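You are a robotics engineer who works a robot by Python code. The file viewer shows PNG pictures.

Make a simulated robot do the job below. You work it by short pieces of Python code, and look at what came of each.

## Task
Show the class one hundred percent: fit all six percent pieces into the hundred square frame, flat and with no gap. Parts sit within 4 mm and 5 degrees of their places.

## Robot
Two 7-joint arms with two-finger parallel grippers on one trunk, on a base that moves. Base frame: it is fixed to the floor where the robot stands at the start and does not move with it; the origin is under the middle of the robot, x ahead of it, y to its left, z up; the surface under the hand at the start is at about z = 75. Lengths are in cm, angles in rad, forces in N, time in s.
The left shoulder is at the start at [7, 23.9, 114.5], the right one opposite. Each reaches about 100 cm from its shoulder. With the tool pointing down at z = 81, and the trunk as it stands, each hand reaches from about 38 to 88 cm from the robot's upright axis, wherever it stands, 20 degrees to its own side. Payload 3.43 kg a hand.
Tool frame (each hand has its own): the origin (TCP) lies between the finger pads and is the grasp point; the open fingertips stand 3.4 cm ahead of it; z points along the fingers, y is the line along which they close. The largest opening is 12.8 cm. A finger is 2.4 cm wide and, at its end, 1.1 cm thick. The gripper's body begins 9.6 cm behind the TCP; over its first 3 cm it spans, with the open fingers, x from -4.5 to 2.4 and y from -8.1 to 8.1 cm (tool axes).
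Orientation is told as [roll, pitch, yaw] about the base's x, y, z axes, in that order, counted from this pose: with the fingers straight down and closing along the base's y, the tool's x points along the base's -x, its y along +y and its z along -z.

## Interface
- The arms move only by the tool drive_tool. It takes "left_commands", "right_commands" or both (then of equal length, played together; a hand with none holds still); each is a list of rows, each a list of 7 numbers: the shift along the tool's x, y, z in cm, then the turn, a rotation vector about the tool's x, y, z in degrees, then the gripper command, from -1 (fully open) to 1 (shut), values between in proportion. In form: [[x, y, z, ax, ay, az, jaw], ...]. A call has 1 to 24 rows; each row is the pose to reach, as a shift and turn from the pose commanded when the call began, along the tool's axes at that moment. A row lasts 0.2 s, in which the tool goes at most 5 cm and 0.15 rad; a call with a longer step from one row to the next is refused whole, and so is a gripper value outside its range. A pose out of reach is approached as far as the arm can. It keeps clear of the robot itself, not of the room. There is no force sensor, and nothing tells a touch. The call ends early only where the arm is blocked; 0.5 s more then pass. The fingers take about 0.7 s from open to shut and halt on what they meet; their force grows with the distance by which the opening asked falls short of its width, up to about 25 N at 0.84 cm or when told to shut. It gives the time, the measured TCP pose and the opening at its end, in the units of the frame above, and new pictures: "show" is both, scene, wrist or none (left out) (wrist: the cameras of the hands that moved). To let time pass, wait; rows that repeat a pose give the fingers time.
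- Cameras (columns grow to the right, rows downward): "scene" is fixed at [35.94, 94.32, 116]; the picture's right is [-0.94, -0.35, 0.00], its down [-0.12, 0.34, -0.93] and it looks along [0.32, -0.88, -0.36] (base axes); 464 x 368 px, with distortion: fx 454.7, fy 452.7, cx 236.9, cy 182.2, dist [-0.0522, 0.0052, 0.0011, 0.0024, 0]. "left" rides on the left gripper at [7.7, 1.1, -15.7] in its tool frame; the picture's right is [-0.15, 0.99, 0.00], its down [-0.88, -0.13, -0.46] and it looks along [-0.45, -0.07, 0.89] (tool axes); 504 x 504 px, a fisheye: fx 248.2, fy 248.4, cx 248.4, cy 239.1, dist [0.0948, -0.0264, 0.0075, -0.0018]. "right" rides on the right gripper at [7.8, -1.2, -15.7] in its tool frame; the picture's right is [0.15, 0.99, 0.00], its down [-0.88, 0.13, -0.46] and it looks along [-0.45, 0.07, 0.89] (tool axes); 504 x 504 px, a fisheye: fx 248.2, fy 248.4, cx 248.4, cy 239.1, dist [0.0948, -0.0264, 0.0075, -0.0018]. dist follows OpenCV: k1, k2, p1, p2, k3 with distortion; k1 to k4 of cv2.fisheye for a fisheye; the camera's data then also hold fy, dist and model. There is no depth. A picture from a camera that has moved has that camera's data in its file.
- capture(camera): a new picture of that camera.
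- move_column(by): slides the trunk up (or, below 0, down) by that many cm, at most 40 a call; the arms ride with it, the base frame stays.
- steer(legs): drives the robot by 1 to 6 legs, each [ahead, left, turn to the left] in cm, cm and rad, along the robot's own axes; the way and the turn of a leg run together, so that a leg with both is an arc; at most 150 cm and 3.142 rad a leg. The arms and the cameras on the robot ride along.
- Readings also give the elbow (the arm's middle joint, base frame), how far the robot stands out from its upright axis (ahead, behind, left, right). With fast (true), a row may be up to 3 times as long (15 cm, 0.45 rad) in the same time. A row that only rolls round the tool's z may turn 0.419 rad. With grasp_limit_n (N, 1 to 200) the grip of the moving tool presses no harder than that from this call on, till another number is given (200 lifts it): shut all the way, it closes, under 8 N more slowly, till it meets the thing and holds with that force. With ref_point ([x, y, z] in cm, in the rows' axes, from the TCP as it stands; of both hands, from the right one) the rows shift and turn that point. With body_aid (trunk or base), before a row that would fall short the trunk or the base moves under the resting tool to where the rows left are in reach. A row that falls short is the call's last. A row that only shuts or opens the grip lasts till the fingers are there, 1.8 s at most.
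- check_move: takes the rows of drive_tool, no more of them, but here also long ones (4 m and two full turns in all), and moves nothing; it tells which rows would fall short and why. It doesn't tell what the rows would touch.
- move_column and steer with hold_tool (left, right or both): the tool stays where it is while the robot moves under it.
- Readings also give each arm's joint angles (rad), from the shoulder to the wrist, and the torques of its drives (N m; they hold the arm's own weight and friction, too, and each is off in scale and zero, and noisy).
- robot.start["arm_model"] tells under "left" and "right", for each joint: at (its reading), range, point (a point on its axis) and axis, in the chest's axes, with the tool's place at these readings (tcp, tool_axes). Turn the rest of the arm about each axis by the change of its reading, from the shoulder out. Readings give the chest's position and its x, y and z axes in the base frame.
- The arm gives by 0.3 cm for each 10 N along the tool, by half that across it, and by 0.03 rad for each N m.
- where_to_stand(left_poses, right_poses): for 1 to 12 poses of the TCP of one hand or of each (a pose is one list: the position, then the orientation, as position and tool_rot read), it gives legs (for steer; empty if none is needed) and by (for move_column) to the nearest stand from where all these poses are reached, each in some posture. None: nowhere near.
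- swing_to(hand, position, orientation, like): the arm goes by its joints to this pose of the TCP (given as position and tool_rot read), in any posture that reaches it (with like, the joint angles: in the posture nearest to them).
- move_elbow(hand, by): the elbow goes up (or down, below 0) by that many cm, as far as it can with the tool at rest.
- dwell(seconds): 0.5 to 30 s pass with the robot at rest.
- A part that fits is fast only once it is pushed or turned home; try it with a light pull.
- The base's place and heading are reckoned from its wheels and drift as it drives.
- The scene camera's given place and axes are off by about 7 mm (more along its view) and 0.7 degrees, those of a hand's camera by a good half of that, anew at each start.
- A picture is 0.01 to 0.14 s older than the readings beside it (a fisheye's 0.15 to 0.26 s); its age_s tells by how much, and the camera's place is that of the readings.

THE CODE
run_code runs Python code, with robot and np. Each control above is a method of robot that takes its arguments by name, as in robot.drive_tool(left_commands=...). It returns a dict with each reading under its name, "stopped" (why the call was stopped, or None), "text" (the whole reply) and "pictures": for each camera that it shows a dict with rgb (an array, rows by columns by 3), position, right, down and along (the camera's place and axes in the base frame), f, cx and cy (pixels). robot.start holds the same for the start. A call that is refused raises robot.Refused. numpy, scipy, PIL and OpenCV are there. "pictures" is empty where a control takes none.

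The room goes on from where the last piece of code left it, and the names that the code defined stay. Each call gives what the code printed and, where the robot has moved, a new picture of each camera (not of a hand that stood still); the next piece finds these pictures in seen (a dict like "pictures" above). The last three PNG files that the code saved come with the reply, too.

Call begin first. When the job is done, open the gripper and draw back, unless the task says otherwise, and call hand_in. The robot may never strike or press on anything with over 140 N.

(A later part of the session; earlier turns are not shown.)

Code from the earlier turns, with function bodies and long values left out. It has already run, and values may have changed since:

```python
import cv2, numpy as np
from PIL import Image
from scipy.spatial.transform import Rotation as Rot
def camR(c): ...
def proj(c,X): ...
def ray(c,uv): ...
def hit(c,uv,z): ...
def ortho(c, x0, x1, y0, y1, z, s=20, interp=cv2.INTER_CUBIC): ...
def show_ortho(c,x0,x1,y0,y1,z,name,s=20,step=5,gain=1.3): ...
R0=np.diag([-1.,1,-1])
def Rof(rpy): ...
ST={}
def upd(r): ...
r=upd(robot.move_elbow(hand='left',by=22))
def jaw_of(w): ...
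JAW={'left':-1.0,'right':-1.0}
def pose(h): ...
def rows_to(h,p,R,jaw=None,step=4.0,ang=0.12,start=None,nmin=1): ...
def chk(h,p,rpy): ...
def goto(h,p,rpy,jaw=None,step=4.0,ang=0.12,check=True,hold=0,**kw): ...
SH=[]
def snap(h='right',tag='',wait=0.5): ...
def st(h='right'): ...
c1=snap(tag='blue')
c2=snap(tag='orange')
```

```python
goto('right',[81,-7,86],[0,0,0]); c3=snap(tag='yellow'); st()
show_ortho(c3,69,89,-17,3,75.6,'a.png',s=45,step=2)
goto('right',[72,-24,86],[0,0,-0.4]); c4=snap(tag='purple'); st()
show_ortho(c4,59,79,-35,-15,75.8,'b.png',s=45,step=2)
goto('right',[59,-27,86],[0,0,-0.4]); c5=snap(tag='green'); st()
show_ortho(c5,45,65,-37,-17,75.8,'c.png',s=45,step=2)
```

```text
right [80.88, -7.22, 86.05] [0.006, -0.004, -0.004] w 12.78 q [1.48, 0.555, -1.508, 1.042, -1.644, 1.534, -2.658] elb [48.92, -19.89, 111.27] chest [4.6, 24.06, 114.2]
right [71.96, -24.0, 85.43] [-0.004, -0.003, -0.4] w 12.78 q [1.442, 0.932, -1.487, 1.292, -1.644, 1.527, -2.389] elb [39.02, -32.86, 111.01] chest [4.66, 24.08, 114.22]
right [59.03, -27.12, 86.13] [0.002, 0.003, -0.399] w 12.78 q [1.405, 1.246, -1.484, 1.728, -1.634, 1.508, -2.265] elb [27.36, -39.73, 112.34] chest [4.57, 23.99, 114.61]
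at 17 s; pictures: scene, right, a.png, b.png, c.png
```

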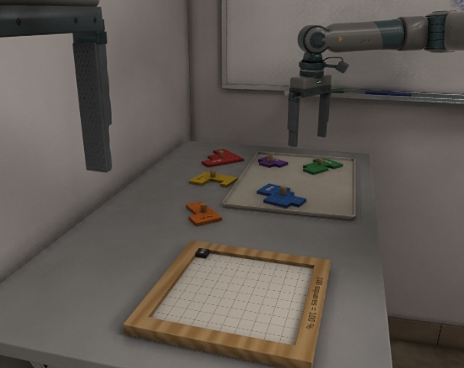

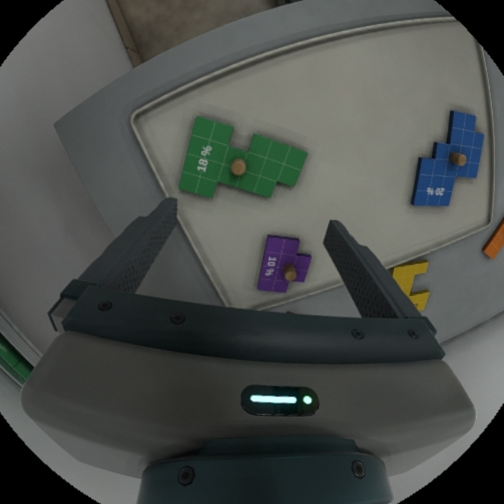

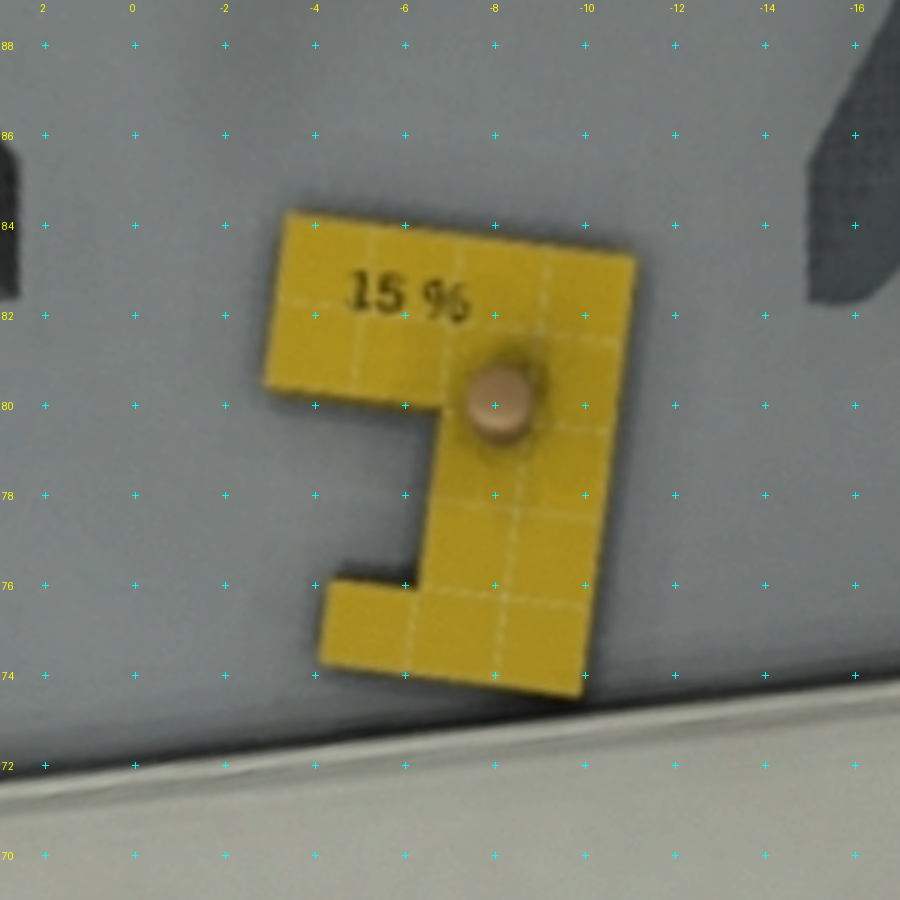

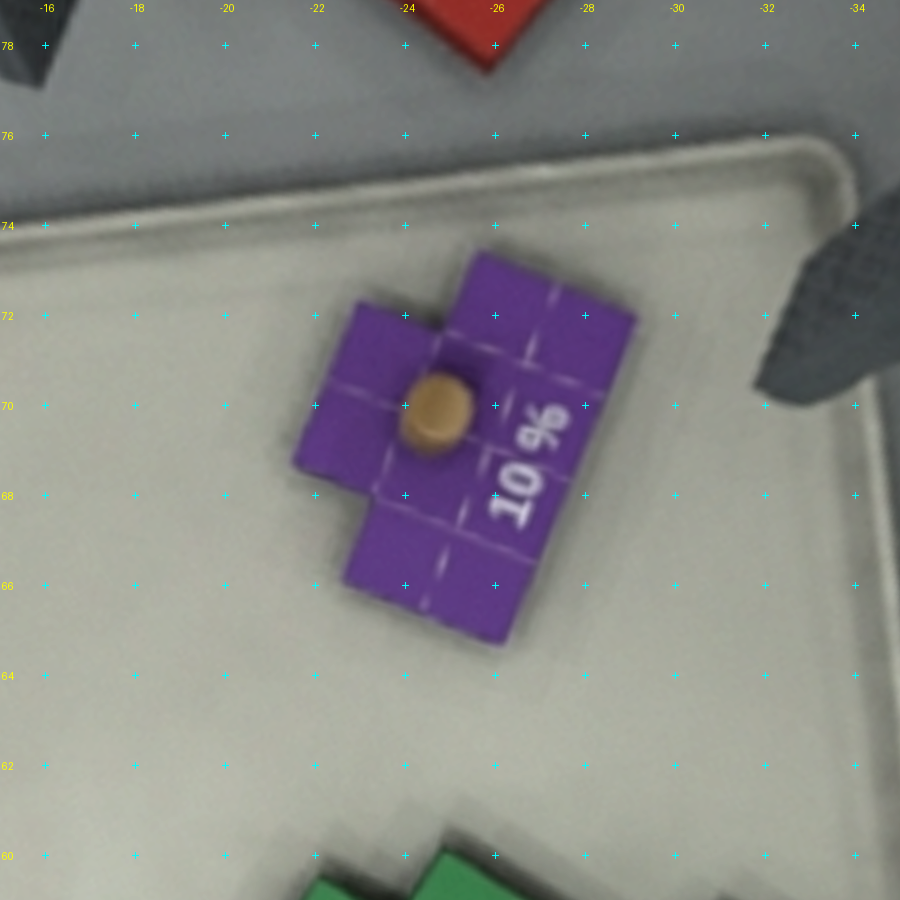

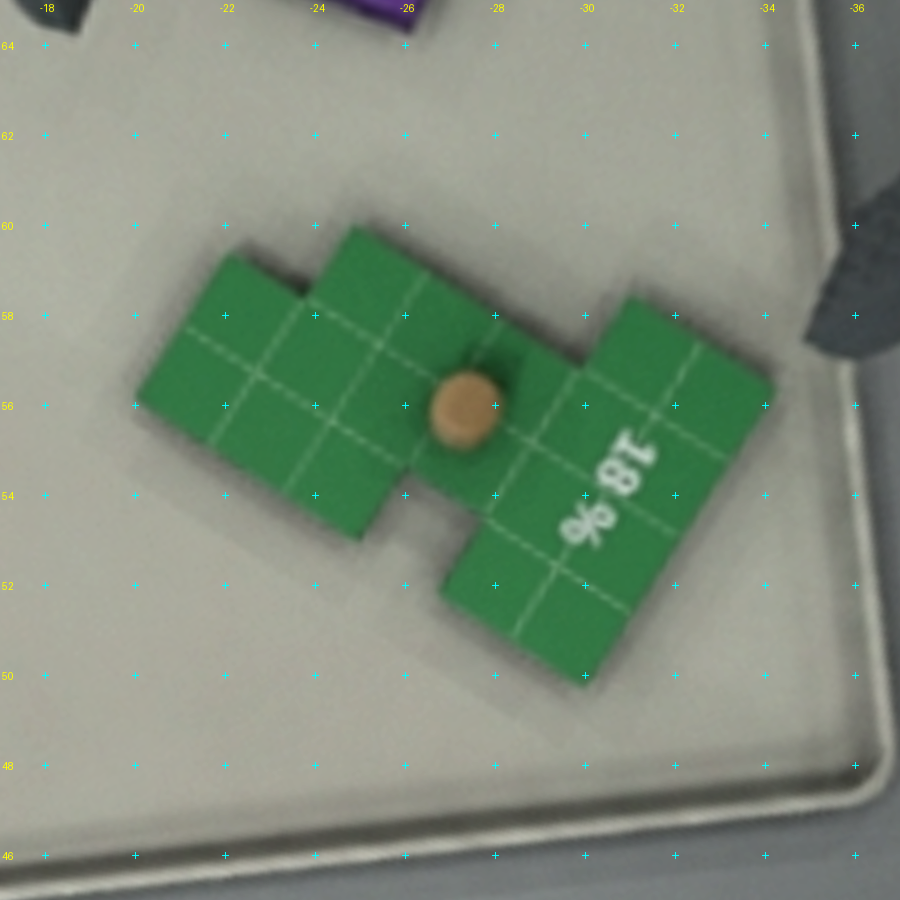

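```python
goto('right',[82,-25,86],[0,0,-0.6]); c6=snap(tag='red'); st()
show_ortho(c6,74,94,-35,-15,75.6,'a.png',s=45,step=2)
```

```text
right [82.1, -24.86, 85.83] [-0.001, 0.003, -0.601] w 12.78 q [1.494, 0.6, -1.504, 0.604, -1.627, 1.529, -2.543] elb [48.05, -21.64, 111.51] chest [4.56, 24.03, 114.02]
at 20 s; pictures: scene, right, a.png
```

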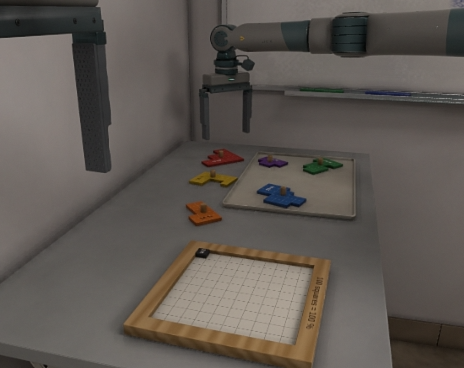

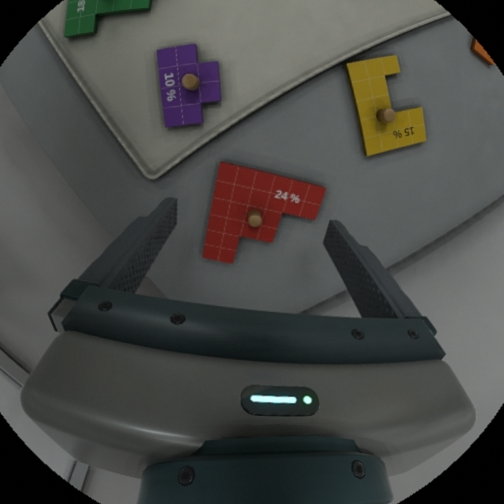

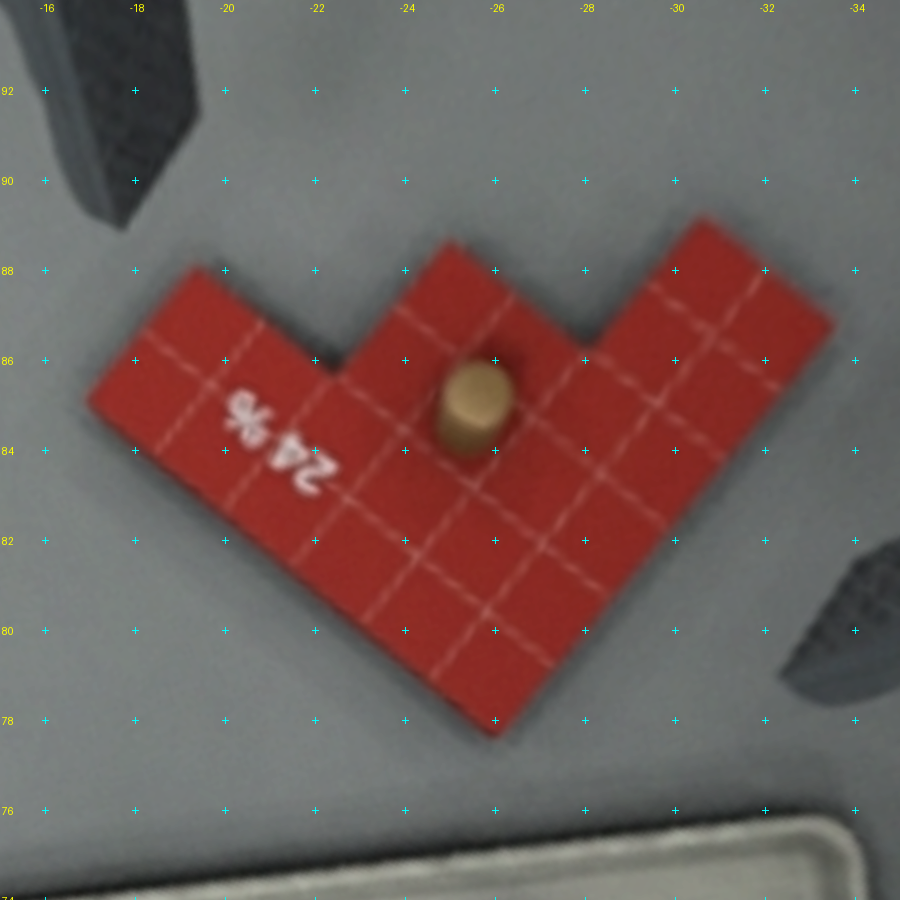

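```python
SHAPES={'blue':["..###","..###","#####","####.","###..",".##.."],
'orange':[".##",".##",".##","###","###"],
'yellow':["####","####","..##","..##",".###"],
'purple':[".##","###","###",".##"],
'green':["....##",".#####","######","###.##"],
'red':["....##","....##","..####","..####","######","######"]}
M={k:np.array([[ch=='#' for ch in r] for r in v]) for k,v in SHAPES.items()}
print({k:int(m.sum()) for k,m in M.items()})
sols=[]
def solve(B,left,cur):
    if not left: sols.append(dict(cur)); return
    r,c=np.argwhere(~B)[0]
    for n in left:
        for k in range(4):
            m=np.rot90(M[n],k); c0=c-np.argmax(m[0]); h,w=m.shape
            if c0<0 or c0+w>10 or r+h>10: continue
            if (B[r:r+h,c0:c0+w]&m).any(): continue
            B2=B.copy(); B2[r:r+h,c0:c0+w]|=m
            solve(B2,[x for x in left if x!=n],cur+[(n,(k,int(r),int(c0)))])
B=np.zeros((10,10),bool); B[0,9]=True
solve(B,list(M),[])
for s in sols:
    G=np.full((10,10),'1')
    for n,(k,r,c) in s.items():
        m=np.rot90(M[n],k); G[r:r+m.shape[0],c:c+m.shape[1]][m]=n[0].upper()
    print(s); print('\n'.join(' '.join(x) for x in G))
goto('right',[70,0,92],[0,0,0]); snap(tag='mid1'); st()
goto('right',[60,38,92],[0,0,0]); f1=snap(tag='frame'); st()
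goto('right',[60,38,84],[0,0,0]); f2=snap(tag='frame'); st()
show_ortho(f2,40,72,23,55,75.5,'a.png',s=32,step=2,gain=1.1)
```

```text
{'blue': 20, 'orange': 12, 'yellow': 15, 'purple': 10, 'green': 18, 'red': 24}
{'orange': (2, 0, 0), 'purple': (1, 0, 3), 'blue': (2, 0, 5), 'green': (3, 2, 2), 'red': (0, 4, 4), 'yellow': (2, 5, 0)}
O O O P P P P B B 1
O O O P P P P B B B
O O G G P P B B B B
O O G G G B B B B B
O O G G G B B B R R
Y Y Y G G B B B R R
Y Y G G G G R R R R
Y Y G G G G R R R R
Y Y Y Y R R R R R R
Y Y Y Y R R R R R R
right [70.08, -0.02, 92.33] [-0.005, -0.006, 0.0] w 12.78 q [1.55, 0.679, -1.478, 1.593, -1.595, 1.649, -2.234] elb [46.02, -24.68, 113.47] chest [4.53, 24.07, 114.02]
right [59.82, 38.2, 91.96] [0.003, 0.003, 0.008] w 12.78 q [1.548, -0.037, -1.496, 1.468, -1.602, 1.639, -1.649] elb [53.8, 4.63, 113.46] chest [4.54, 24.24, 114.39]
right [60.09, 37.73, 84.18] [0.002, 0.005, -0.002] w 12.78 q [1.443, -0.026, -1.578, 1.461, -1.696, 1.55, -1.656] elb [53.56, 4.47, 109.0] chest [4.54, 24.23, 114.39]
at 28 s; pictures: scene, right, a.png
```

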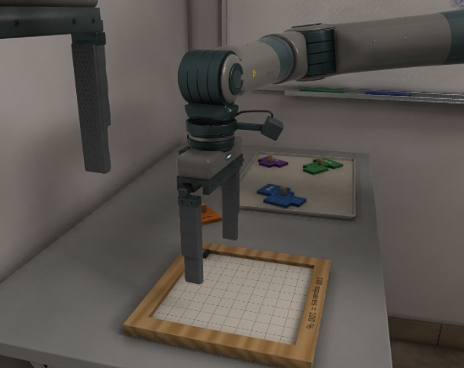

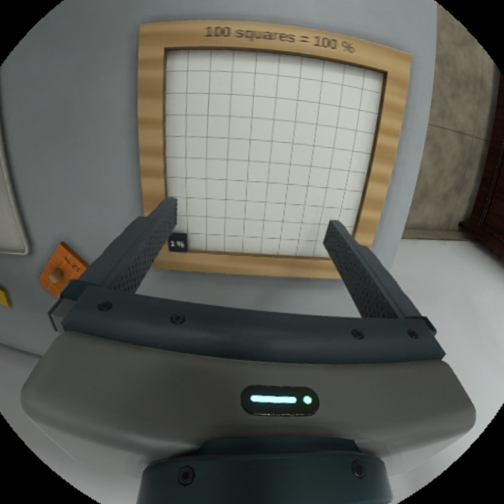

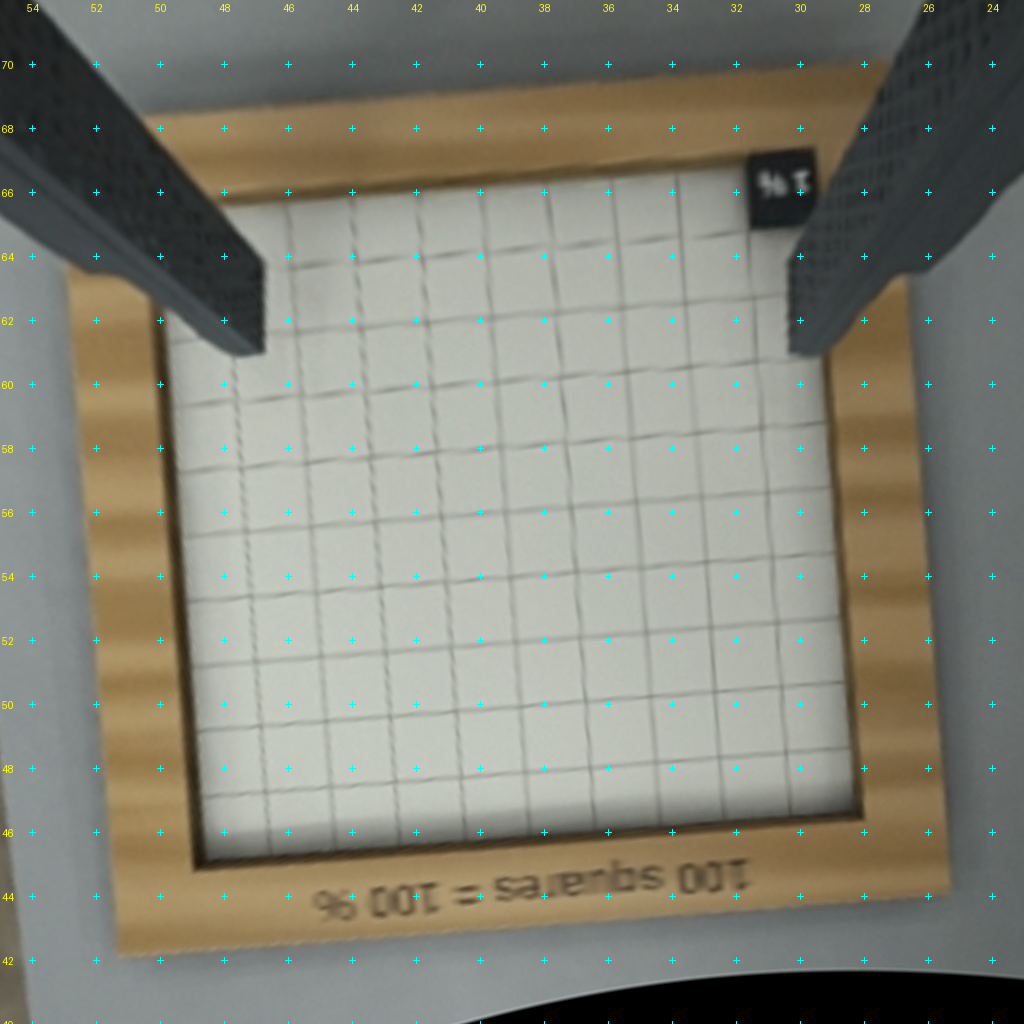

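```python
SOL=sols[0]
CMD={'right':pose('right'),'left':pose('left')}
LOG=[]
def go(p=None,rpy=None,jaw=None,h='right',step=4.0,ang=0.12,check=True,hold=0,nmin=1,**kw):
    p0,Rc=CMD[h]
    p=p0.copy() if p is None else np.array(p,float)
    R=Rc if rpy is None else (Rof(rpy) if np.ndim(rpy)==1 else rpy)
    if jaw is not None: JAW[h]=jaw
    rows=rows_to(h,p,R,step=step,ang=ang,start=CMD[h],nmin=nmin)
    if len(rows)>24-hold:
        rv=Rot.from_matrix(Rc.T@R).as_rotvec()
        r=go((p0+p)/2,Rc@Rot.from_rotvec(rv/2).as_matrix(),h=h,step=step,ang=ang,check=check,**kw)
        if r is None or r['stopped']: return r
        return go(p,R,h=h,step=step,ang=ang,check=check,hold=hold,**kw)
    if check:
        c=robot.check_move(**{h+'_commands':rows})
        if 'every row is in reach' not in c['text']:
            raise RuntimeError('NOT MOVED: '+c['text'])
    r=upd(robot.drive_tool(**{h+'_commands':rows+[rows[-1]]*hold},**kw))
    if r['stopped']:
        CMD[h]=pose(h); print(r['text']); raise RuntimeError('stopped')
    CMD[h]=(p,R)
    return r
def dev(h='right'):
    p,R=pose(h); return np.round(p-CMD[h][0],2),np.round(Rot.from_matrix(R@CMD[h][1].T).as_rotvec(),4)
_snap=snap
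def snap(h='right',tag='',wait=0.5):
    c=_snap(h,tag,wait)
    if h!='scene': c['cp'],c['cR']=CMD[h][0].copy(),CMD[h][1].copy()
    return c
CAL=[]
for p,rpy in [([60,38,84],[0,0,0]),([60,38,84.5],[0,0,0]),([60.3,38,84.5],[0,0,0]),([57,40,83],[0,0,0.9]),([58,38,90],[0,0,0.4]),([58,36,83],[0,0,-0.8]),([55,36,83],[0,0,-1.7]),([53,37,83],[0,0,-2.6]),([53,38,90],[0,0,-2.2]),([56,36,88],[0.2,0,-1.2]),([56,37,88],[0,0.25,-0.5]),([57,40,86],[-0.2,-0.1,0])]:
    go(p,rpy); d0=dev(); c=snap(tag='cal'); CAL.append(c); print(p,rpy,d0,dev(),c['q'])
Image.fromarray(np.vstack([np.hstack([c['rgb'] for c in CAL[3+3*i:6+3*i]]) for i in range(3)])).save('a.png')
```

```text
[60, 38, 84] [0, 0, 0] (array([-0.13, -0.01, -0.05]), array([-0.006, -0.006, -0.003])) (array([-0.12,  0.01, -0.1 ]), array([-0.006, -0.006, -0.003])) [ 1.445 -0.035 -1.585  1.461 -1.705  1.55  -1.646]
[60, 38, 84.5] [0, 0, 0] (array([-0.09,  0.1 , -0.02]), array([-0.006, -0.006, -0.003])) (array([-0.09,  0.1 , -0.02]), array([-0.006, -0.006, -0.003])) [ 1.452 -0.035 -1.58   1.461 -1.698  1.555 -1.646]
[60.3, 38, 84.5] [0, 0, 0] (array([-0.16,  0.09, -0.08]), array([-0.006, -0.006, -0.005])) (array([-0.15,  0.1 , -0.07]), array([-0.006, -0.006, -0.005])) [ 1.452 -0.037 -1.58   1.452 -1.698  1.555 -1.653]
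[57, 40, 83] [0, 0, 0.9] (array([-0.14,  0.06, -0.07]), array([-0.0059, -0.0042, -0.006 ])) (array([-0.13,  0.06, -0.06]), array([-0.0053, -0.0034, -0.009 ])) [ 1.457 -0.079 -1.635  1.496 -1.689  1.511 -2.457]
[58, 38, 90] [0, 0, 0.4] (array([-0.22,  0.19,  0.07]), array([-0.0045, -0.0073, -0.004 ])) (array([-0.23,  0.19,  0.07]), array([-0.0045, -0.0073, -0.004 ])) [ 1.543 -0.031 -1.548  1.541 -1.607  1.595 -1.972]
[58, 36, 83] [0, 0, -0.8] (array([-0.29,  0.16,  0.01]), array([-0.0037, -0.0091, -0.004 ])) (array([-0.3 ,  0.16,  0.  ]), array([-0.0037, -0.0091, -0.004 ])) [ 1.428  0.017 -1.597  1.578 -1.728  1.548 -0.778]
[55, 36, 83] [0, 0, -1.7] (array([-0.24,  0.14, -0.14]), array([-0.0013, -0.0099, -0.006 ])) (array([-0.25,  0.14, -0.14]), array([-0.0023, -0.0098, -0.004 ])) [ 1.384  0.023 -1.557  1.672 -1.77   1.6    0.202]
[53, 37, 83] [0, 0, -2.6] (array([-0.17,  0.03,  0.01]), array([-0.0041, -0.0048, -0.008 ])) (array([-0.18,  0.04,  0.01]), array([-0.0069, -0.0041, -0.004 ])) [ 1.33  -0.003 -1.503  1.696 -1.81   1.67   1.14 ]
[53, 38, 90] [0, 0, -2.2] (array([-0.33,  0.12, -0.01]), array([-0.0049, -0.0051, -0.002 ])) (array([-0.32,  0.26,  0.08]), array([-0.0049, -0.0051, -0.002 ])) [ 1.445 -0.031 -1.445  1.696 -1.689  1.719  0.766]
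[56, 36, 88] [0.2, 0, -1.2] (array([-0.16,  0.02,  0.03]), array([-0.0032, -0.0055, -0.005 ])) (array([-0.11, -0.03,  0.02]), array([-0.0032, -0.0055, -0.005 ])) [ 1.489  0.061 -1.567  1.82  -1.855  1.555 -0.187]
[56, 37, 88] [0, 0.25, -0.5] (array([-0.28,  0.03, -0.06]), array([-0.0011, -0.004 , -0.0012])) (array([-0.24,  0.  , -0.06]), array([-0.002 , -0.0057, -0.0012])) [ 1.435  0.047 -1.477  1.531 -1.491  1.555 -1.168]
[57, 40, 86] [-0.2, -0.1, 0] (array([-0.02,  0.14, -0.02]), array([-0.001 , -0.005 , -0.0031])) (array([-0.04,  0.18, -0.02]), array([ 0.001 , -0.005 , -0.0029])) [ 1.541 -0.183 -1.677  1.443 -1.682  1.67  -1.501]
at 54 s; pictures: scene, right, a.png
```

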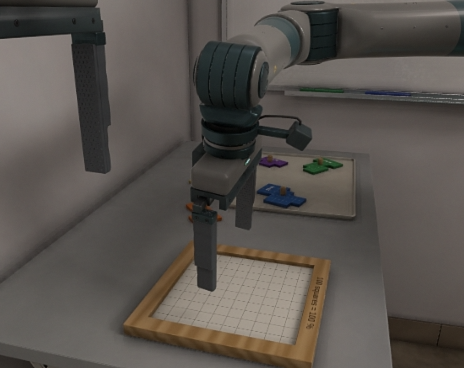

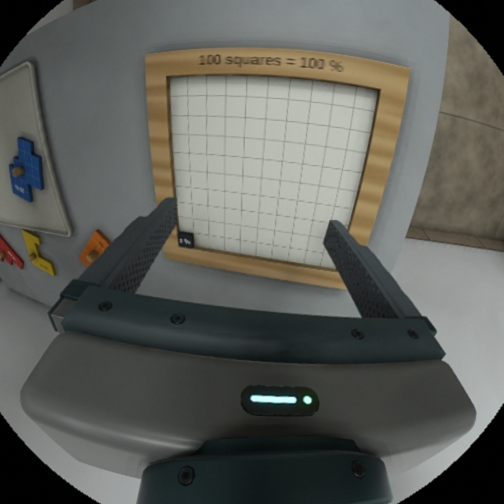

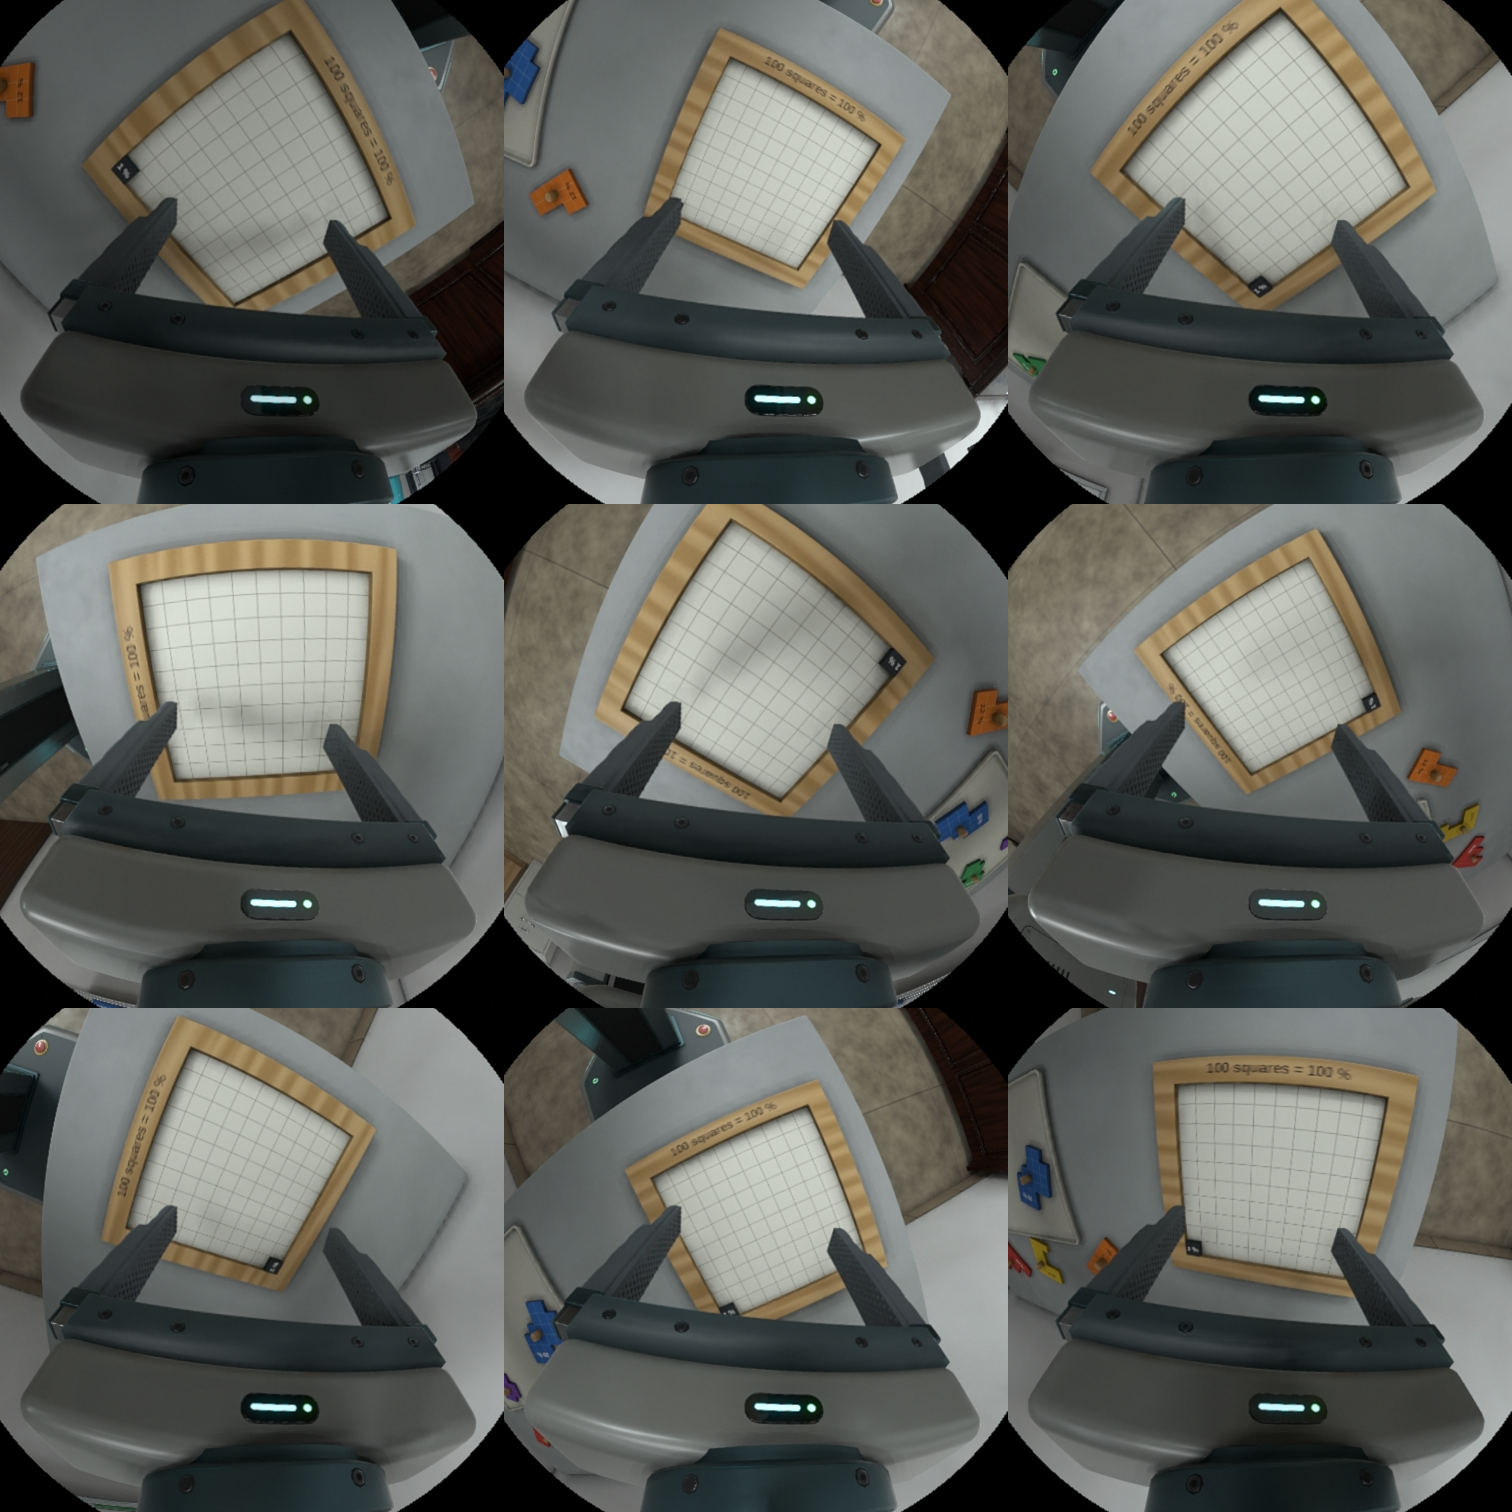

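```python
from scipy.optimize import least_squares
from scipy.ndimage import map_coordinates, gaussian_filter1d, gaussian_filter
def T_(p,R): T=np.eye(4); T[:3,:3]=R; T[:3,3]=p; return T
def Tv(v): return T_(v[:3],Rot.from_rotvec(v[3:6]).as_matrix())
def vT(T): return np.r_[T[:3,3],Rot.from_matrix(T[:3,:3]).as_rotvec()]
def Txy(x,y,z,a): return T_([x,y,z],Rot.from_euler('z',a).as_matrix())
inv=np.linalg.inv
def ap(T,X): return np.asarray(X,float)@T[:3,:3].T+T[:3,3]
def camT(c):
    U,_,V=np.linalg.svd(camR(c).T); return T_(c['position'],U@V)
def withT(c,T):
    d=dict(c); d['position']=T[:3,3].copy(); d['right'],d['down'],d['along']=T[:3,0].copy(),T[:3,1].copy(),T[:3,2].copy(); return d
def samp(img,uv): return map_coordinates(img,[uv[...,1],uv[...,0]],order=3,prefilter=False,mode='nearest')
from scipy.ndimage import spline_filter
def prep(c):
    if 'lin' not in c:
        c['lin']=[spline_filter((c['rgb'][...,i]/255.)**1.0) for i in range(3)]
        c['gray']=sum(c['lin'])/3
    return c
SEG=[]
for i in range(1,10):
    for j in range(10):
        a=-10+2*i; b=-9+2*j
        SEG.append(([a,b,0],[1,0,0],[0,1,0])); SEG.append(([b,a,0],[0,1,0],[1,0,0]))
SEG=np.array(SEG,float)
def grid_meas(c,Tfc,rng=0.6,keep=None):
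    # Tfc: camera pose in the frame's coords
    prep(c); cc=withT(c,Tfc)
    S=SEG if keep is None else SEG[keep]
    s=np.arange(-rng-0.25,rng+0.2501,0.02); t=np.linspace(-0.6,0.6,13)
    X=S[:,0][:,None,None]+S[:,1][:,None,None]*s[None,:,None,None]+S[:,2][:,None,None]*t[None,None,:,None]
    uv=proj(cc,X); I=samp(c['gray'],uv); B=samp(c['lin'][2],uv); Rr=samp(c['lin'][0],uv)
    pr=I.mean(2); out=[]
    for k in range(len(S)):
        if I[k].min()<0.6*I[k].max() or I[k].mean()<0.35 or (B[k].mean()<0.75*Rr[k].mean()): continue
        g=gaussian_filter1d(pr[k],4,order=2,mode='nearest')*16
        m=12; i=m+np.argmax(g[m:-m])
        if g[i]<0.008 or i in(m,len(s)-m-1): continue
        o=s[i]+0.02*0.5*(g[i-1]-g[i+1])/(g[i-1]-2*g[i]+g[i+1])
        Q=S[k,0]+S[k,1]*o; u=proj(cc,np.array([Q,Q+0.1*S[k,2]])); d=u[1]-u[0]; d/=np.linalg.norm(d)
        out.append(np.r_[S[k,0],u[0],-d[1],d[0]])
    return np.array(out).reshape(-1,7)
def res_lines(c,T,m): return ((proj(withT(c,T),m[:,:3])-m[:,3:5])*m[:,5:7]).sum(1)
def fit_grid(c,T):
    for rng in(0.75,0.4,0.25):
        m=grid_meas(c,T,rng)
        s=least_squares(lambda v:res_lines(c,T@Tv(v),m),np.zeros(6),loss='cauchy',f_scale=0.3)
        T=T@Tv(s.x)
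    return T,m,np.std(s.fun)
TF=Txy(56.0,39.1,75.8,np.radians(4))
for c in CAL:
    T,m,sd=fit_grid(c,inv(TF)@camT(c)); c['Tfc']=T; c['gm']=m
    F=camT(c)@inv(T)
    print(len(m),round(sd,3),np.round(vT(F),4))
```

```text
160 0.14 [ 5.58447e+01  3.90677e+01  7.60277e+01 -2.80000e-03  3.20000e-03
  7.41000e-02]
160 0.135 [ 5.58892e+01  3.90088e+01  7.59785e+01 -2.10000e-03  2.00000e-03
  7.21000e-02]
161 0.136 [ 5.58548e+01  3.91512e+01  7.60644e+01 -1.70000e-03 -8.00000e-04
  7.31000e-02]
159 0.113 [ 5.54624e+01  3.91297e+01  7.60076e+01 -6.00000e-04  3.00000e-04
  7.41000e-02]
172 0.088 [ 5.57043e+01  3.91210e+01  7.59382e+01 -1.00000e-03  4.00000e-04
  7.49000e-02]
164 0.117 [ 5.59905e+01  3.87873e+01  7.60913e+01 -1.30000e-03  2.00000e-04
  7.31000e-02]
162 0.152 [5.58789e+01 3.84711e+01 7.59630e+01 3.00000e-04 3.20000e-03 7.33000e-02]
166 0.114 [ 5.55857e+01  3.82906e+01  7.59581e+01 -4.00000e-04  2.50000e-03
  7.32000e-02]
174 0.086 [5.56599e+01 3.83154e+01 7.59732e+01 4.00000e-04 2.80000e-03 7.34000e-02]
161 0.098 [5.60745e+01 3.86602e+01 7.59917e+01 1.50000e-03 2.40000e-03 7.25000e-02]
158 0.086 [ 5.59803e+01  3.90276e+01  7.59289e+01  3.00000e-04 -7.00000e-04
  7.34000e-02]
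161 0.122 [ 5.58397e+01  3.90052e+01  7.58741e+01 -5.30000e-03  3.40000e-03
  7.29000e-02]
at 54 s; pictures: none, as the robot has not moved
```

```python
np.set_printoptions(suppress=True,linewidth=160,precision=4)
X0=[inv(T_(c['tp'],c['tR']))@camT(c) for c in CAL]
print(np.array([vT(x) for x in X0]).std(0)); XN=Tv(np.array([vT(x) for x in X0]).mean(0)); print(XN)
def he_res(v,mode,scale=True):
    X=XN@Tv(v[:6]); F=Txy(*v[6:10])@Tv(np.r_[0,0,0,v[10:12],0]); out=[]
    for c in CAL:
        Tfc=c['Tfc'].copy()
        if scale: Tfc[:3,3]*=(1+v[12])
        Tt=F@Tfc@inv(X)
        if mode=='meas': Tm=T_(c['tp'],c['tR'])
        else: Tm=T_(c['cp'],c['cR'])
        out.append(np.r_[(Tt[:3,3]-Tm[:3,3]),Rot.from_matrix(Tt[:3,:3]@Tm[:3,:3].T).as_rotvec()*30])
    return np.array(out)
for mode,scale in(('meas',True),('cmd',True),('meas',False)):
    s=least_squares(lambda v:np.r_[he_res(v,mode,scale).ravel(),v[12]*0.01],np.r_[np.zeros(6),56,39,76,0.07,0,0,0])
    print(mode,scale,s.x); print(np.sqrt(np.diag(inv(s.jac.T@s.jac)))*np.std(s.fun)); print(he_res(s.x,mode,scale).std(0))
print(he_res(s.x,'meas',False))
HE=s.x
```

```text
[0.0519 0.0862 0.0703 0.0015 0.002  0.0012]
[[  0.1466  -0.8804  -0.4509   7.7319]
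 [  0.9892   0.1306   0.0666  -1.174 ]
 [  0.0003  -0.4558   0.8901 -15.6698]
 [  0.       0.       0.       1.    ]]
meas True [-0.3127 -0.2479 -0.3876 -0.0004 -0.0014  0.0058 55.5738 38.7661 75.912   0.0676 -0.0003  0.0007  0.0121]
[0.0289 0.0602 0.1389 0.0006 0.0018 0.0036 0.0182 0.018  0.1361 0.004  0.0006 0.0006 0.0047]
[0.0467 0.0729 0.0388 0.0409 0.0422 0.0468]
cmd True [-0.3357 -0.2738 -0.0726 -0.0005 -0.0011  0.0075 55.7062 38.6805 76.061   0.0701  0.0048  0.0062 -0.0039]
[0.0296 0.0622 0.1436 0.0006 0.0019 0.0037 0.0187 0.0186 0.1407 0.0041 0.0006 0.0006 0.0048]
[0.0472 0.0473 0.0434 0.0569 0.0545 0.0557]
meas False [-0.2966 -0.2745 -0.1891 -0.0004 -0.0014  0.0059 55.5738 38.7664 76.029   0.0675 -0.0003  0.0007  0.    ]
[0.0293 0.0619 0.121  0.0006 0.0019 0.0037 0.019  0.0188 0.1342 0.0041 0.0006 0.0006 5.1271]
[0.0498 0.0788 0.0408 0.0409 0.0421 0.0468]
[[-0.0098 -0.024   0.0443  0.0256 -0.0374  0.0018]
 [-0.0488 -0.0384 -0.0089  0.0202 -0.0433  0.0011]
 [-0.03   -0.0068  0.0103  0.0268  0.0542  0.0532]
 [-0.0051  0.0953  0.0447 -0.0245 -0.0535  0.0404]
 [ 0.0007  0.0434 -0.0166  0.0329  0.077  -0.0216]
 [ 0.0573 -0.079  -0.0394 -0.0624 -0.0126 -0.0136]
 [-0.0261 -0.0291  0.0622 -0.0808  0.0009 -0.0227]
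 [ 0.0144  0.1083 -0.0057  0.0729  0.0055 -0.0466]
 [ 0.0778 -0.1229 -0.0354 -0.0029 -0.0368 -0.0258]
 [-0.0734  0.0731 -0.0901 -0.0168 -0.031   0.1068]
 [ 0.0914  0.095   0.0255 -0.0187  0.061   0.0118]
 [-0.0483 -0.1149  0.0092  0.015   0.01   -0.0791]]
at 54 s; pictures: none, as the robot has not moved
```

```python
def he2(v):
    X=XN@Tv(v[:6]); F=Txy(*v[6:10]); G=Txy(57,38,85,0)@Tv(v[10:16])@inv(Txy(57,38,85,0)); out=[]
    for c in CAL:
        Tt=F@c['Tfc']@inv(X)
        for Tm in(T_(c['tp'],c['tR']),G@T_(c['cp'],c['cR'])):
            out.append(np.r_[(Tt[:3,3]-Tm[:3,3]),Rot.from_matrix(Tt[:3,:3]@Tm[:3,:3].T).as_rotvec()*30])
    return np.array(out)
s=least_squares(lambda v:he2(v).ravel(),np.r_[HE[:10],np.zeros(6)]); print(s.x,he2(s.x).std(0))
XC=XN@Tv(s.x[:6]); TF=Txy(*s.x[6:10]); G=Txy(57,38,85,0)@Tv(s.x[10:16])@inv(Txy(57,38,85,0))
Tn=G@T_(*CMD['right']); CMD['right']=(Tn[:3,3],Tn[:3,:3]); print(dev())
def wT(c): return T_(c['tp'],c['tR'])@XC
# piece model: origin = middle of the bounding box, z=0 top face; x up, y left
def model(n):
    m=M[n]; h,w=m.shape; E=[];L=[]
    def cen(r,c): return np.array([(h/2-r-.5)*2,(w/2-c-.5)*2,0])
    for r,c in np.argwhere(m):
        for dr,dc in((1,0),(-1,0),(0,1),(0,-1)):
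            nrm=np.array([-dr,-dc,0.]); t=np.array([dc,-dr,0.]); r2,c2=r+dr,c+dc
            ins=0<=r2<h and 0<=c2<w and m[r2,c2]
            if not ins: E.append([cen(r,c)+nrm,nrm,t])
            elif dr+dc>0: L.append([cen(r,c)+nrm,nrm,t])
    return np.array(E),np.array(L),np.mean([cen(r,c) for r,c in np.argwhere(m)],0)
MOD={n:model(n) for n in M}
COL={'blue':[-1,0,1.],'orange':[1,-.3,-.7],'yellow':[.5,.5,-1],'purple':[.3,-1,.7],'green':[-.6,1,-.4],'red':[1,-.5,-.5]}
def outline(n,g=0.0):
    E=MOD[n][0]; return np.array([[e[0]-g*e[1]-(1-g)*e[2],e[0]-g*e[1]+(1-g)*e[2]] for e in E])
def prof(c,cc,S,rng,tl=0.6):
    s=np.arange(-rng-0.3,rng+0.3001,0.02); t=np.linspace(-tl,tl,11)
    X=S[:,0][:,None,None]+S[:,1][:,None,None]*s[None,:,None,None]+S[:,2][:,None,None]*t[None,None,:,None]
    uv=proj(cc,X); prep(c)
    return s,np.stack([samp(c['lin'][i],uv) for i in range(3)],-1),uv
def peak(g,s,m=15):
    i=m+np.argmax(g[m:-m])
    if i in(m,len(s)-m-1): return None,0
    return s[i]+0.02*0.5*(g[i-1]-g[i+1])/(g[i-1]-2*g[i]+g[i+1]),g[i]
def mk(cc,S,o,kind):
    Q=S[0]+S[1]*o; u=proj(cc,np.array([Q,Q+0.1*S[2]])); d=u[1]-u[0]; d/=np.linalg.norm(d)
    return np.r_[S[0],u[0],-d[1],d[0],S[1],kind]
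def piece_meas(c,n,Tpc,rng,mask=None,side=0.12):
    cc=withT(c,Tpc); E,L,_=MOD[n]; out=[]; w=np.array(COL[n])
    def bad(uv):
        if uv.min()<2 or uv.max()>501: return True
        return mask is not None and mask[uv[...,1].round().astype(int),uv[...,0].round().astype(int)].any()
    s,I,uv=prof(c,cc,L,rng); ch=I@w; ref=np.percentile(ch.mean((1,2)),70)
    for k in range(len(L)):
        if bad(uv[k]) or ch[k].min()<0.45*ref: continue
        g=-gaussian_filter1d(I[k].mean((1,2)),4,order=2,mode='nearest')*16
        o,a=peak(g,s)
        if o is not None and a>0.003: out.append(mk(cc,L[k],o,0))
    s,I,uv=prof(c,cc,E,rng); ch=I@w
    for k in range(len(E)):
        v=Tpc[:3,3]-E[k,0]
        if bad(uv[k]) or v@E[k,1]/v[2]>side: continue
        g=-gaussian_filter1d(ch[k].mean(1),3,order=1,mode='nearest')
        o,a=peak(g,s)
        if o is not None and ch[k][:5].min()>0.55*ref and ch[k][-5:].max()<0.5*ref: out.append(mk(cc,E[k],o,1))
    return np.array(out).reshape(-1,11)
def res_piece(c,Tpc,m,g):
    X=m[:,:3]-g*m[:,7:10]*m[:,10:11]
    return ((proj(withT(c,Tpc),X)-m[:,3:5])*m[:,5:7]).sum(1)
def fit_piece_table(c,n,v0,Tw=None,mask=None,rngs=(0.7,0.4,0.25,0.25)):
    Tw=wT(c) if Tw is None else Tw; v=np.r_[v0,0.06]
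    for rng in rngs:
        m=piece_meas(c,n,inv(Txy(*v[:4]))@Tw,rng,mask)
        s=least_squares(lambda v:res_piece(c,inv(Txy(*v[:4]))@Tw,m,v[4]),v,loss='cauchy',f_scale=0.25); v=s.x
    return v,m,np.median(np.abs(s.fun))
INIT={'blue':(c1,[60.0,-1.5,75.8,-11]),'orange':(c2,[74.2,12.6,75.7,-41]),'yellow':(c3,[78.9,-6.6,75.7,-7]),'purple':(c4,[69.5,-24.9,75.8,-23]),'green':(c5,[55.6,-26.9,75.8,-32]),'red':(c6,[85.9,-25.1,75.7,-39])}
PP={}
for n,(c,v0) in INIT.items():
    v0=np.array(v0,float); v0[3]=np.radians(v0[3]); v0[:2]+=[-0.25,-0.3]
    v,m,e=fit_piece_table(c,n,v0); PP[n]=v[:4]
    print(n,v[:3],round(np.degrees(v[3]),2),'shrink',round(v[4],3),len(m),int(m[:,10].sum()),round(e,3),'centroid',MOD[n][2])
def view(c,Tlc,half,z=0,s=40,cen=(0,0),gain=1.3,lines=()):
    im=ortho(withT(c,Tlc),cen[0]-half,cen[0]+half,cen[1]-half,cen[1]+half,z,s); im=np.clip(im*gain,0,255).astype(np.uint8)
    for segs,col in lines:
        for a,b in segs:
            f=lambda p:(int(round(((cen[1]+half-p[1])*s-.5)*16)),int(round(((cen[0]+half-p[0])*s-.5)*16)))
            cv2.line(im,f(a),f(b),col,1,cv2.LINE_AA,4)
    return im
ims=[view(INIT[n][0],inv(Txy(*PP[n]))@wT(INIT[n][0]),7,s=36,lines=[(outline(n),(0,255,255))]) for n in INIT]
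Image.fromarray(np.vstack([np.hstack(ims[:3]),np.hstack(ims[3:])])).save('a.png')
```

```text
[-0.3191 -0.2732 -0.163  -0.0006 -0.0013  0.007  55.5861 38.7573 76.0075  0.0666 -0.1749  0.0982 -0.0251 -0.0041 -0.0065 -0.004 ] [0.0519 0.0643 0.0448 0.0504 0.0499 0.0515]
(array([0.13, 0.08, 0.01]), array([0.0051, 0.0015, 0.0011]))
blue [59.7527 -1.9112 75.8978] -12.41 shrink 0.052 43 21 0.08 centroid [0.3 0.  0. ]
orange [73.9066 12.8011 75.519 ] -41.07 shrink 0.046 30 16 0.076 centroid [-0.5 -0.5  0. ]
yellow [78.8414 -7.018  75.5697] -7.62 shrink 0.046 35 18 0.054 centroid [ 0.5333 -0.7333  0.    ]
purple [ 68.8804 -25.1358  75.8153] -22.85 shrink 0.06 20 13 0.044 centroid [ 0.  -0.4  0. ]
green [ 55.809  -27.4168  75.9298] -33.08 shrink 0.049 40 22 0.08 centroid [-0.5556 -0.6667  0.    ]
red [ 85.5836 -25.4498  75.3473] -39.93 shrink 0.051 48 18 0.165 centroid [-1.3333 -1.3333  0.    ]
at 54 s; pictures: a.png
```

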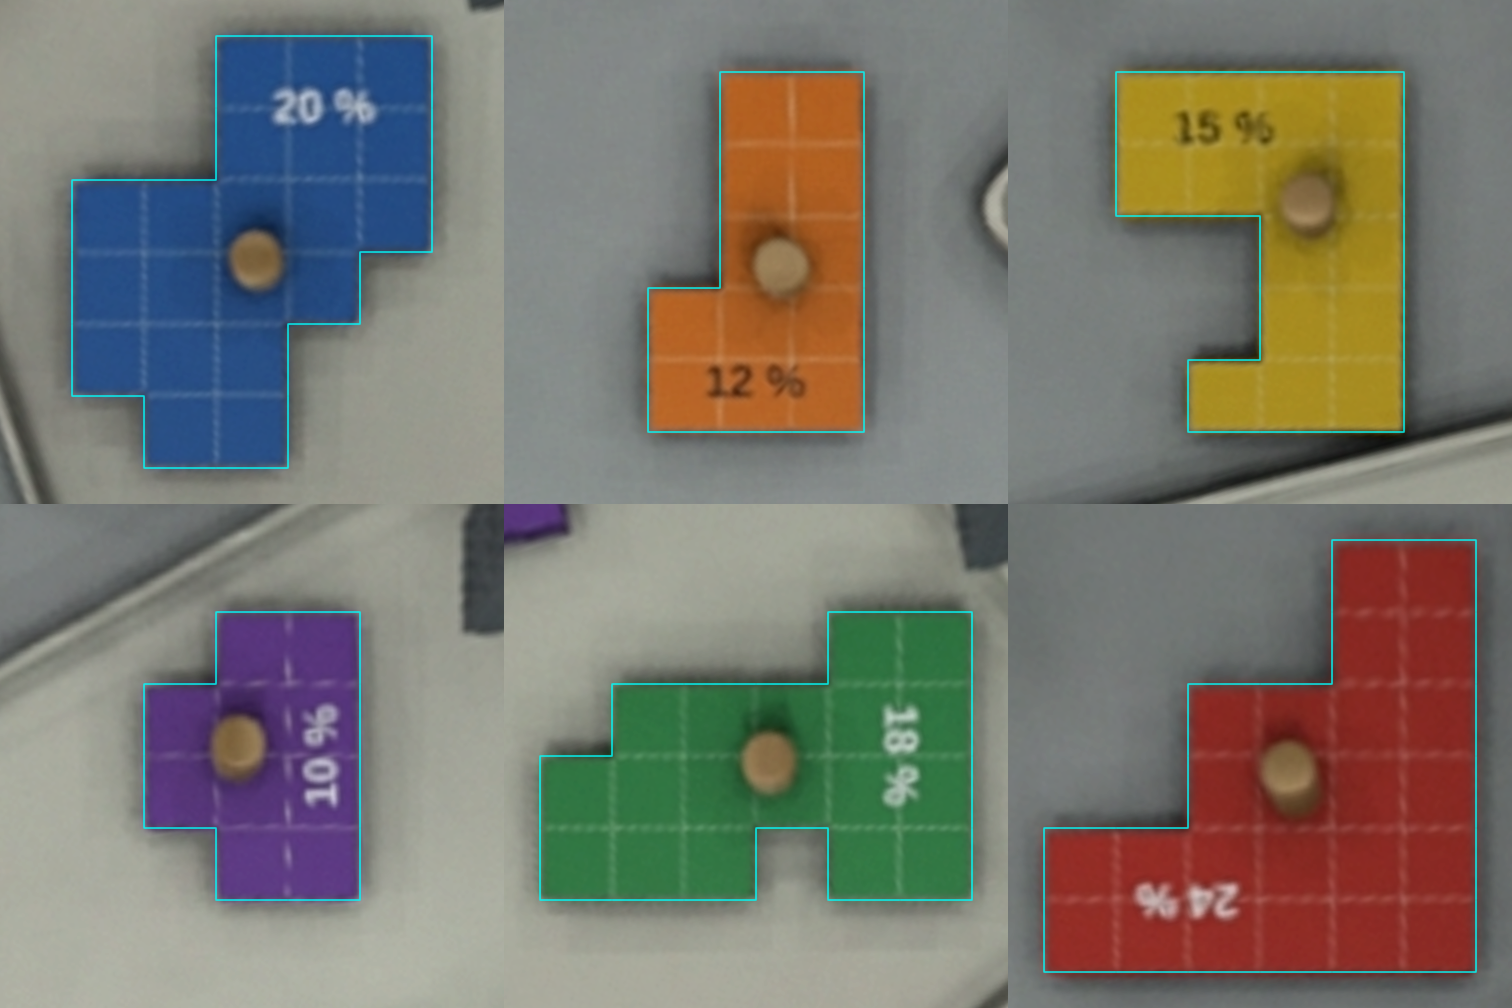

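```python
# rim profiles: project on floor plane, for each side, per picture
SIDES=[([1,0,0],[0,1,0]),([-1,0,0],[0,1,0]),([0,1,0],[1,0,0]),([0,-1,0],[1,0,0])]
rows=[]
for si,(nn,tt) in enumerate(SIDES):
    nn=np.array(nn,float); tt=np.array(tt,float); A=[]
    for c in CAL:
        cc=withT(c,c['Tfc']); S=np.array([[nn*11.5+tt*b,nn,tt] for b in(-4,-2,0,2,4)])
        s,I,uv=prof(c,cc,S,2.5); s=s+11.5
        pc=c['Tfc'][:3,3]; 
        for k in range(len(S)):
            if uv[k].min()<3 or uv[k].max()>500: continue
            pr=I[k].mean(1); ch=pr[:,0]-pr[:,2]; gr=pr.mean(1)
            mid=(s>11)&(s<12.3)
            if ch[mid].min()<0.08 or gr[:10].min()<0.35 or gr[-10:].min()<0.3: continue
            g=-gaussian_filter1d(gr,2,order=1); sel=(s>9.5)&(s<10.6); e1=s[sel][np.argmax(g[sel])]
            g=gaussian_filter1d(gr,2,order=1); sel=(s>9.8)&(s<11.2); e2=s[sel][np.argmax(g[sel])]
            g=-gaussian_filter1d(ch,2,order=1); sel=(s>12.2)&(s<14); e3=s[sel][np.argmax(g[sel])]
            A.append([pc@nn,pc[2],e1,e2,e3])
    A=np.array(A); rows.append(A)
    t=(A[:,2]-A[:,0])/A[:,1]
    print('side',nn,len(A))
    for lo,hi in((0,.2),(.2,.35),(.35,.5),(.5,.65),(.65,1)):
        k=(t>lo)&(t<=hi)
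        if k.any(): print('  tan',np.median(t[k]).round(2),k.sum(),np.median(A[k,2:],0))
    for j in(3,4):
        t=(A[:,j]-A[:,0])/A[:,1]; print('   fit',np.polyfit(t,A[:,j],1))
c=CAL[6]
Image.fromarray(view(c,c['Tfc'],14,s=45,gain=1.1,lines=[([[[10,10],[10,-10]],[[10,10],[-10,10]],[[-10,-10],[10,-10]],[[-10,-10],[-10,10]]],(255,0,0))])).save('a.png')
```

```text
side [1. 0. 0.] 51
  tan 0.29 10 [ 9.96 10.24 12.74]
  tan 0.49 8 [ 9.98 10.36 12.88]
  tan 0.58 28 [ 9.98 10.42 12.94]
  tan 0.73 5 [ 9.98 10.5  13.04]
   fit [ 0.6032 10.0536]
   fit [ 0.6507 12.4806]
side [-1.  0.  0.] 53
  tan 0.11 15 [ 9.92 10.16 12.62]
  tan 0.25 28 [ 9.94 10.26 12.71]
  tan 0.38 6 [ 9.98 10.35 12.81]
  tan 0.6 4 [ 9.98 10.5  12.97]
   fit [ 0.6823 10.0857]
   fit [ 0.6641 12.4774]
side [0. 1. 0.] 57
  tan 0.15 10 [ 9.94 10.16 12.63]
  tan 0.27 20 [ 9.96 10.24 12.72]
  tan 0.49 18 [ 9.98 10.38 12.86]
  tan 0.51 5 [ 9.98 10.4  12.88]
  tan 0.68 4 [ 9.99 10.51 13.  ]
   fit [ 0.6321 10.0595]
   fit [ 0.6538 12.4701]
side [ 0. -1.  0.] 51
  tan 0.19 10 [ 9.96 10.18 12.66]
  tan 0.34 18 [ 9.98 10.28 12.76]
  tan 0.55 18 [10.   10.41 12.9 ]
  tan 0.69 5 [10.02 10.52 13.02]
   fit [ 0.628  10.0606]
   fit [ 0.6657 12.4689]
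at 54 s; pictures: a.png
```

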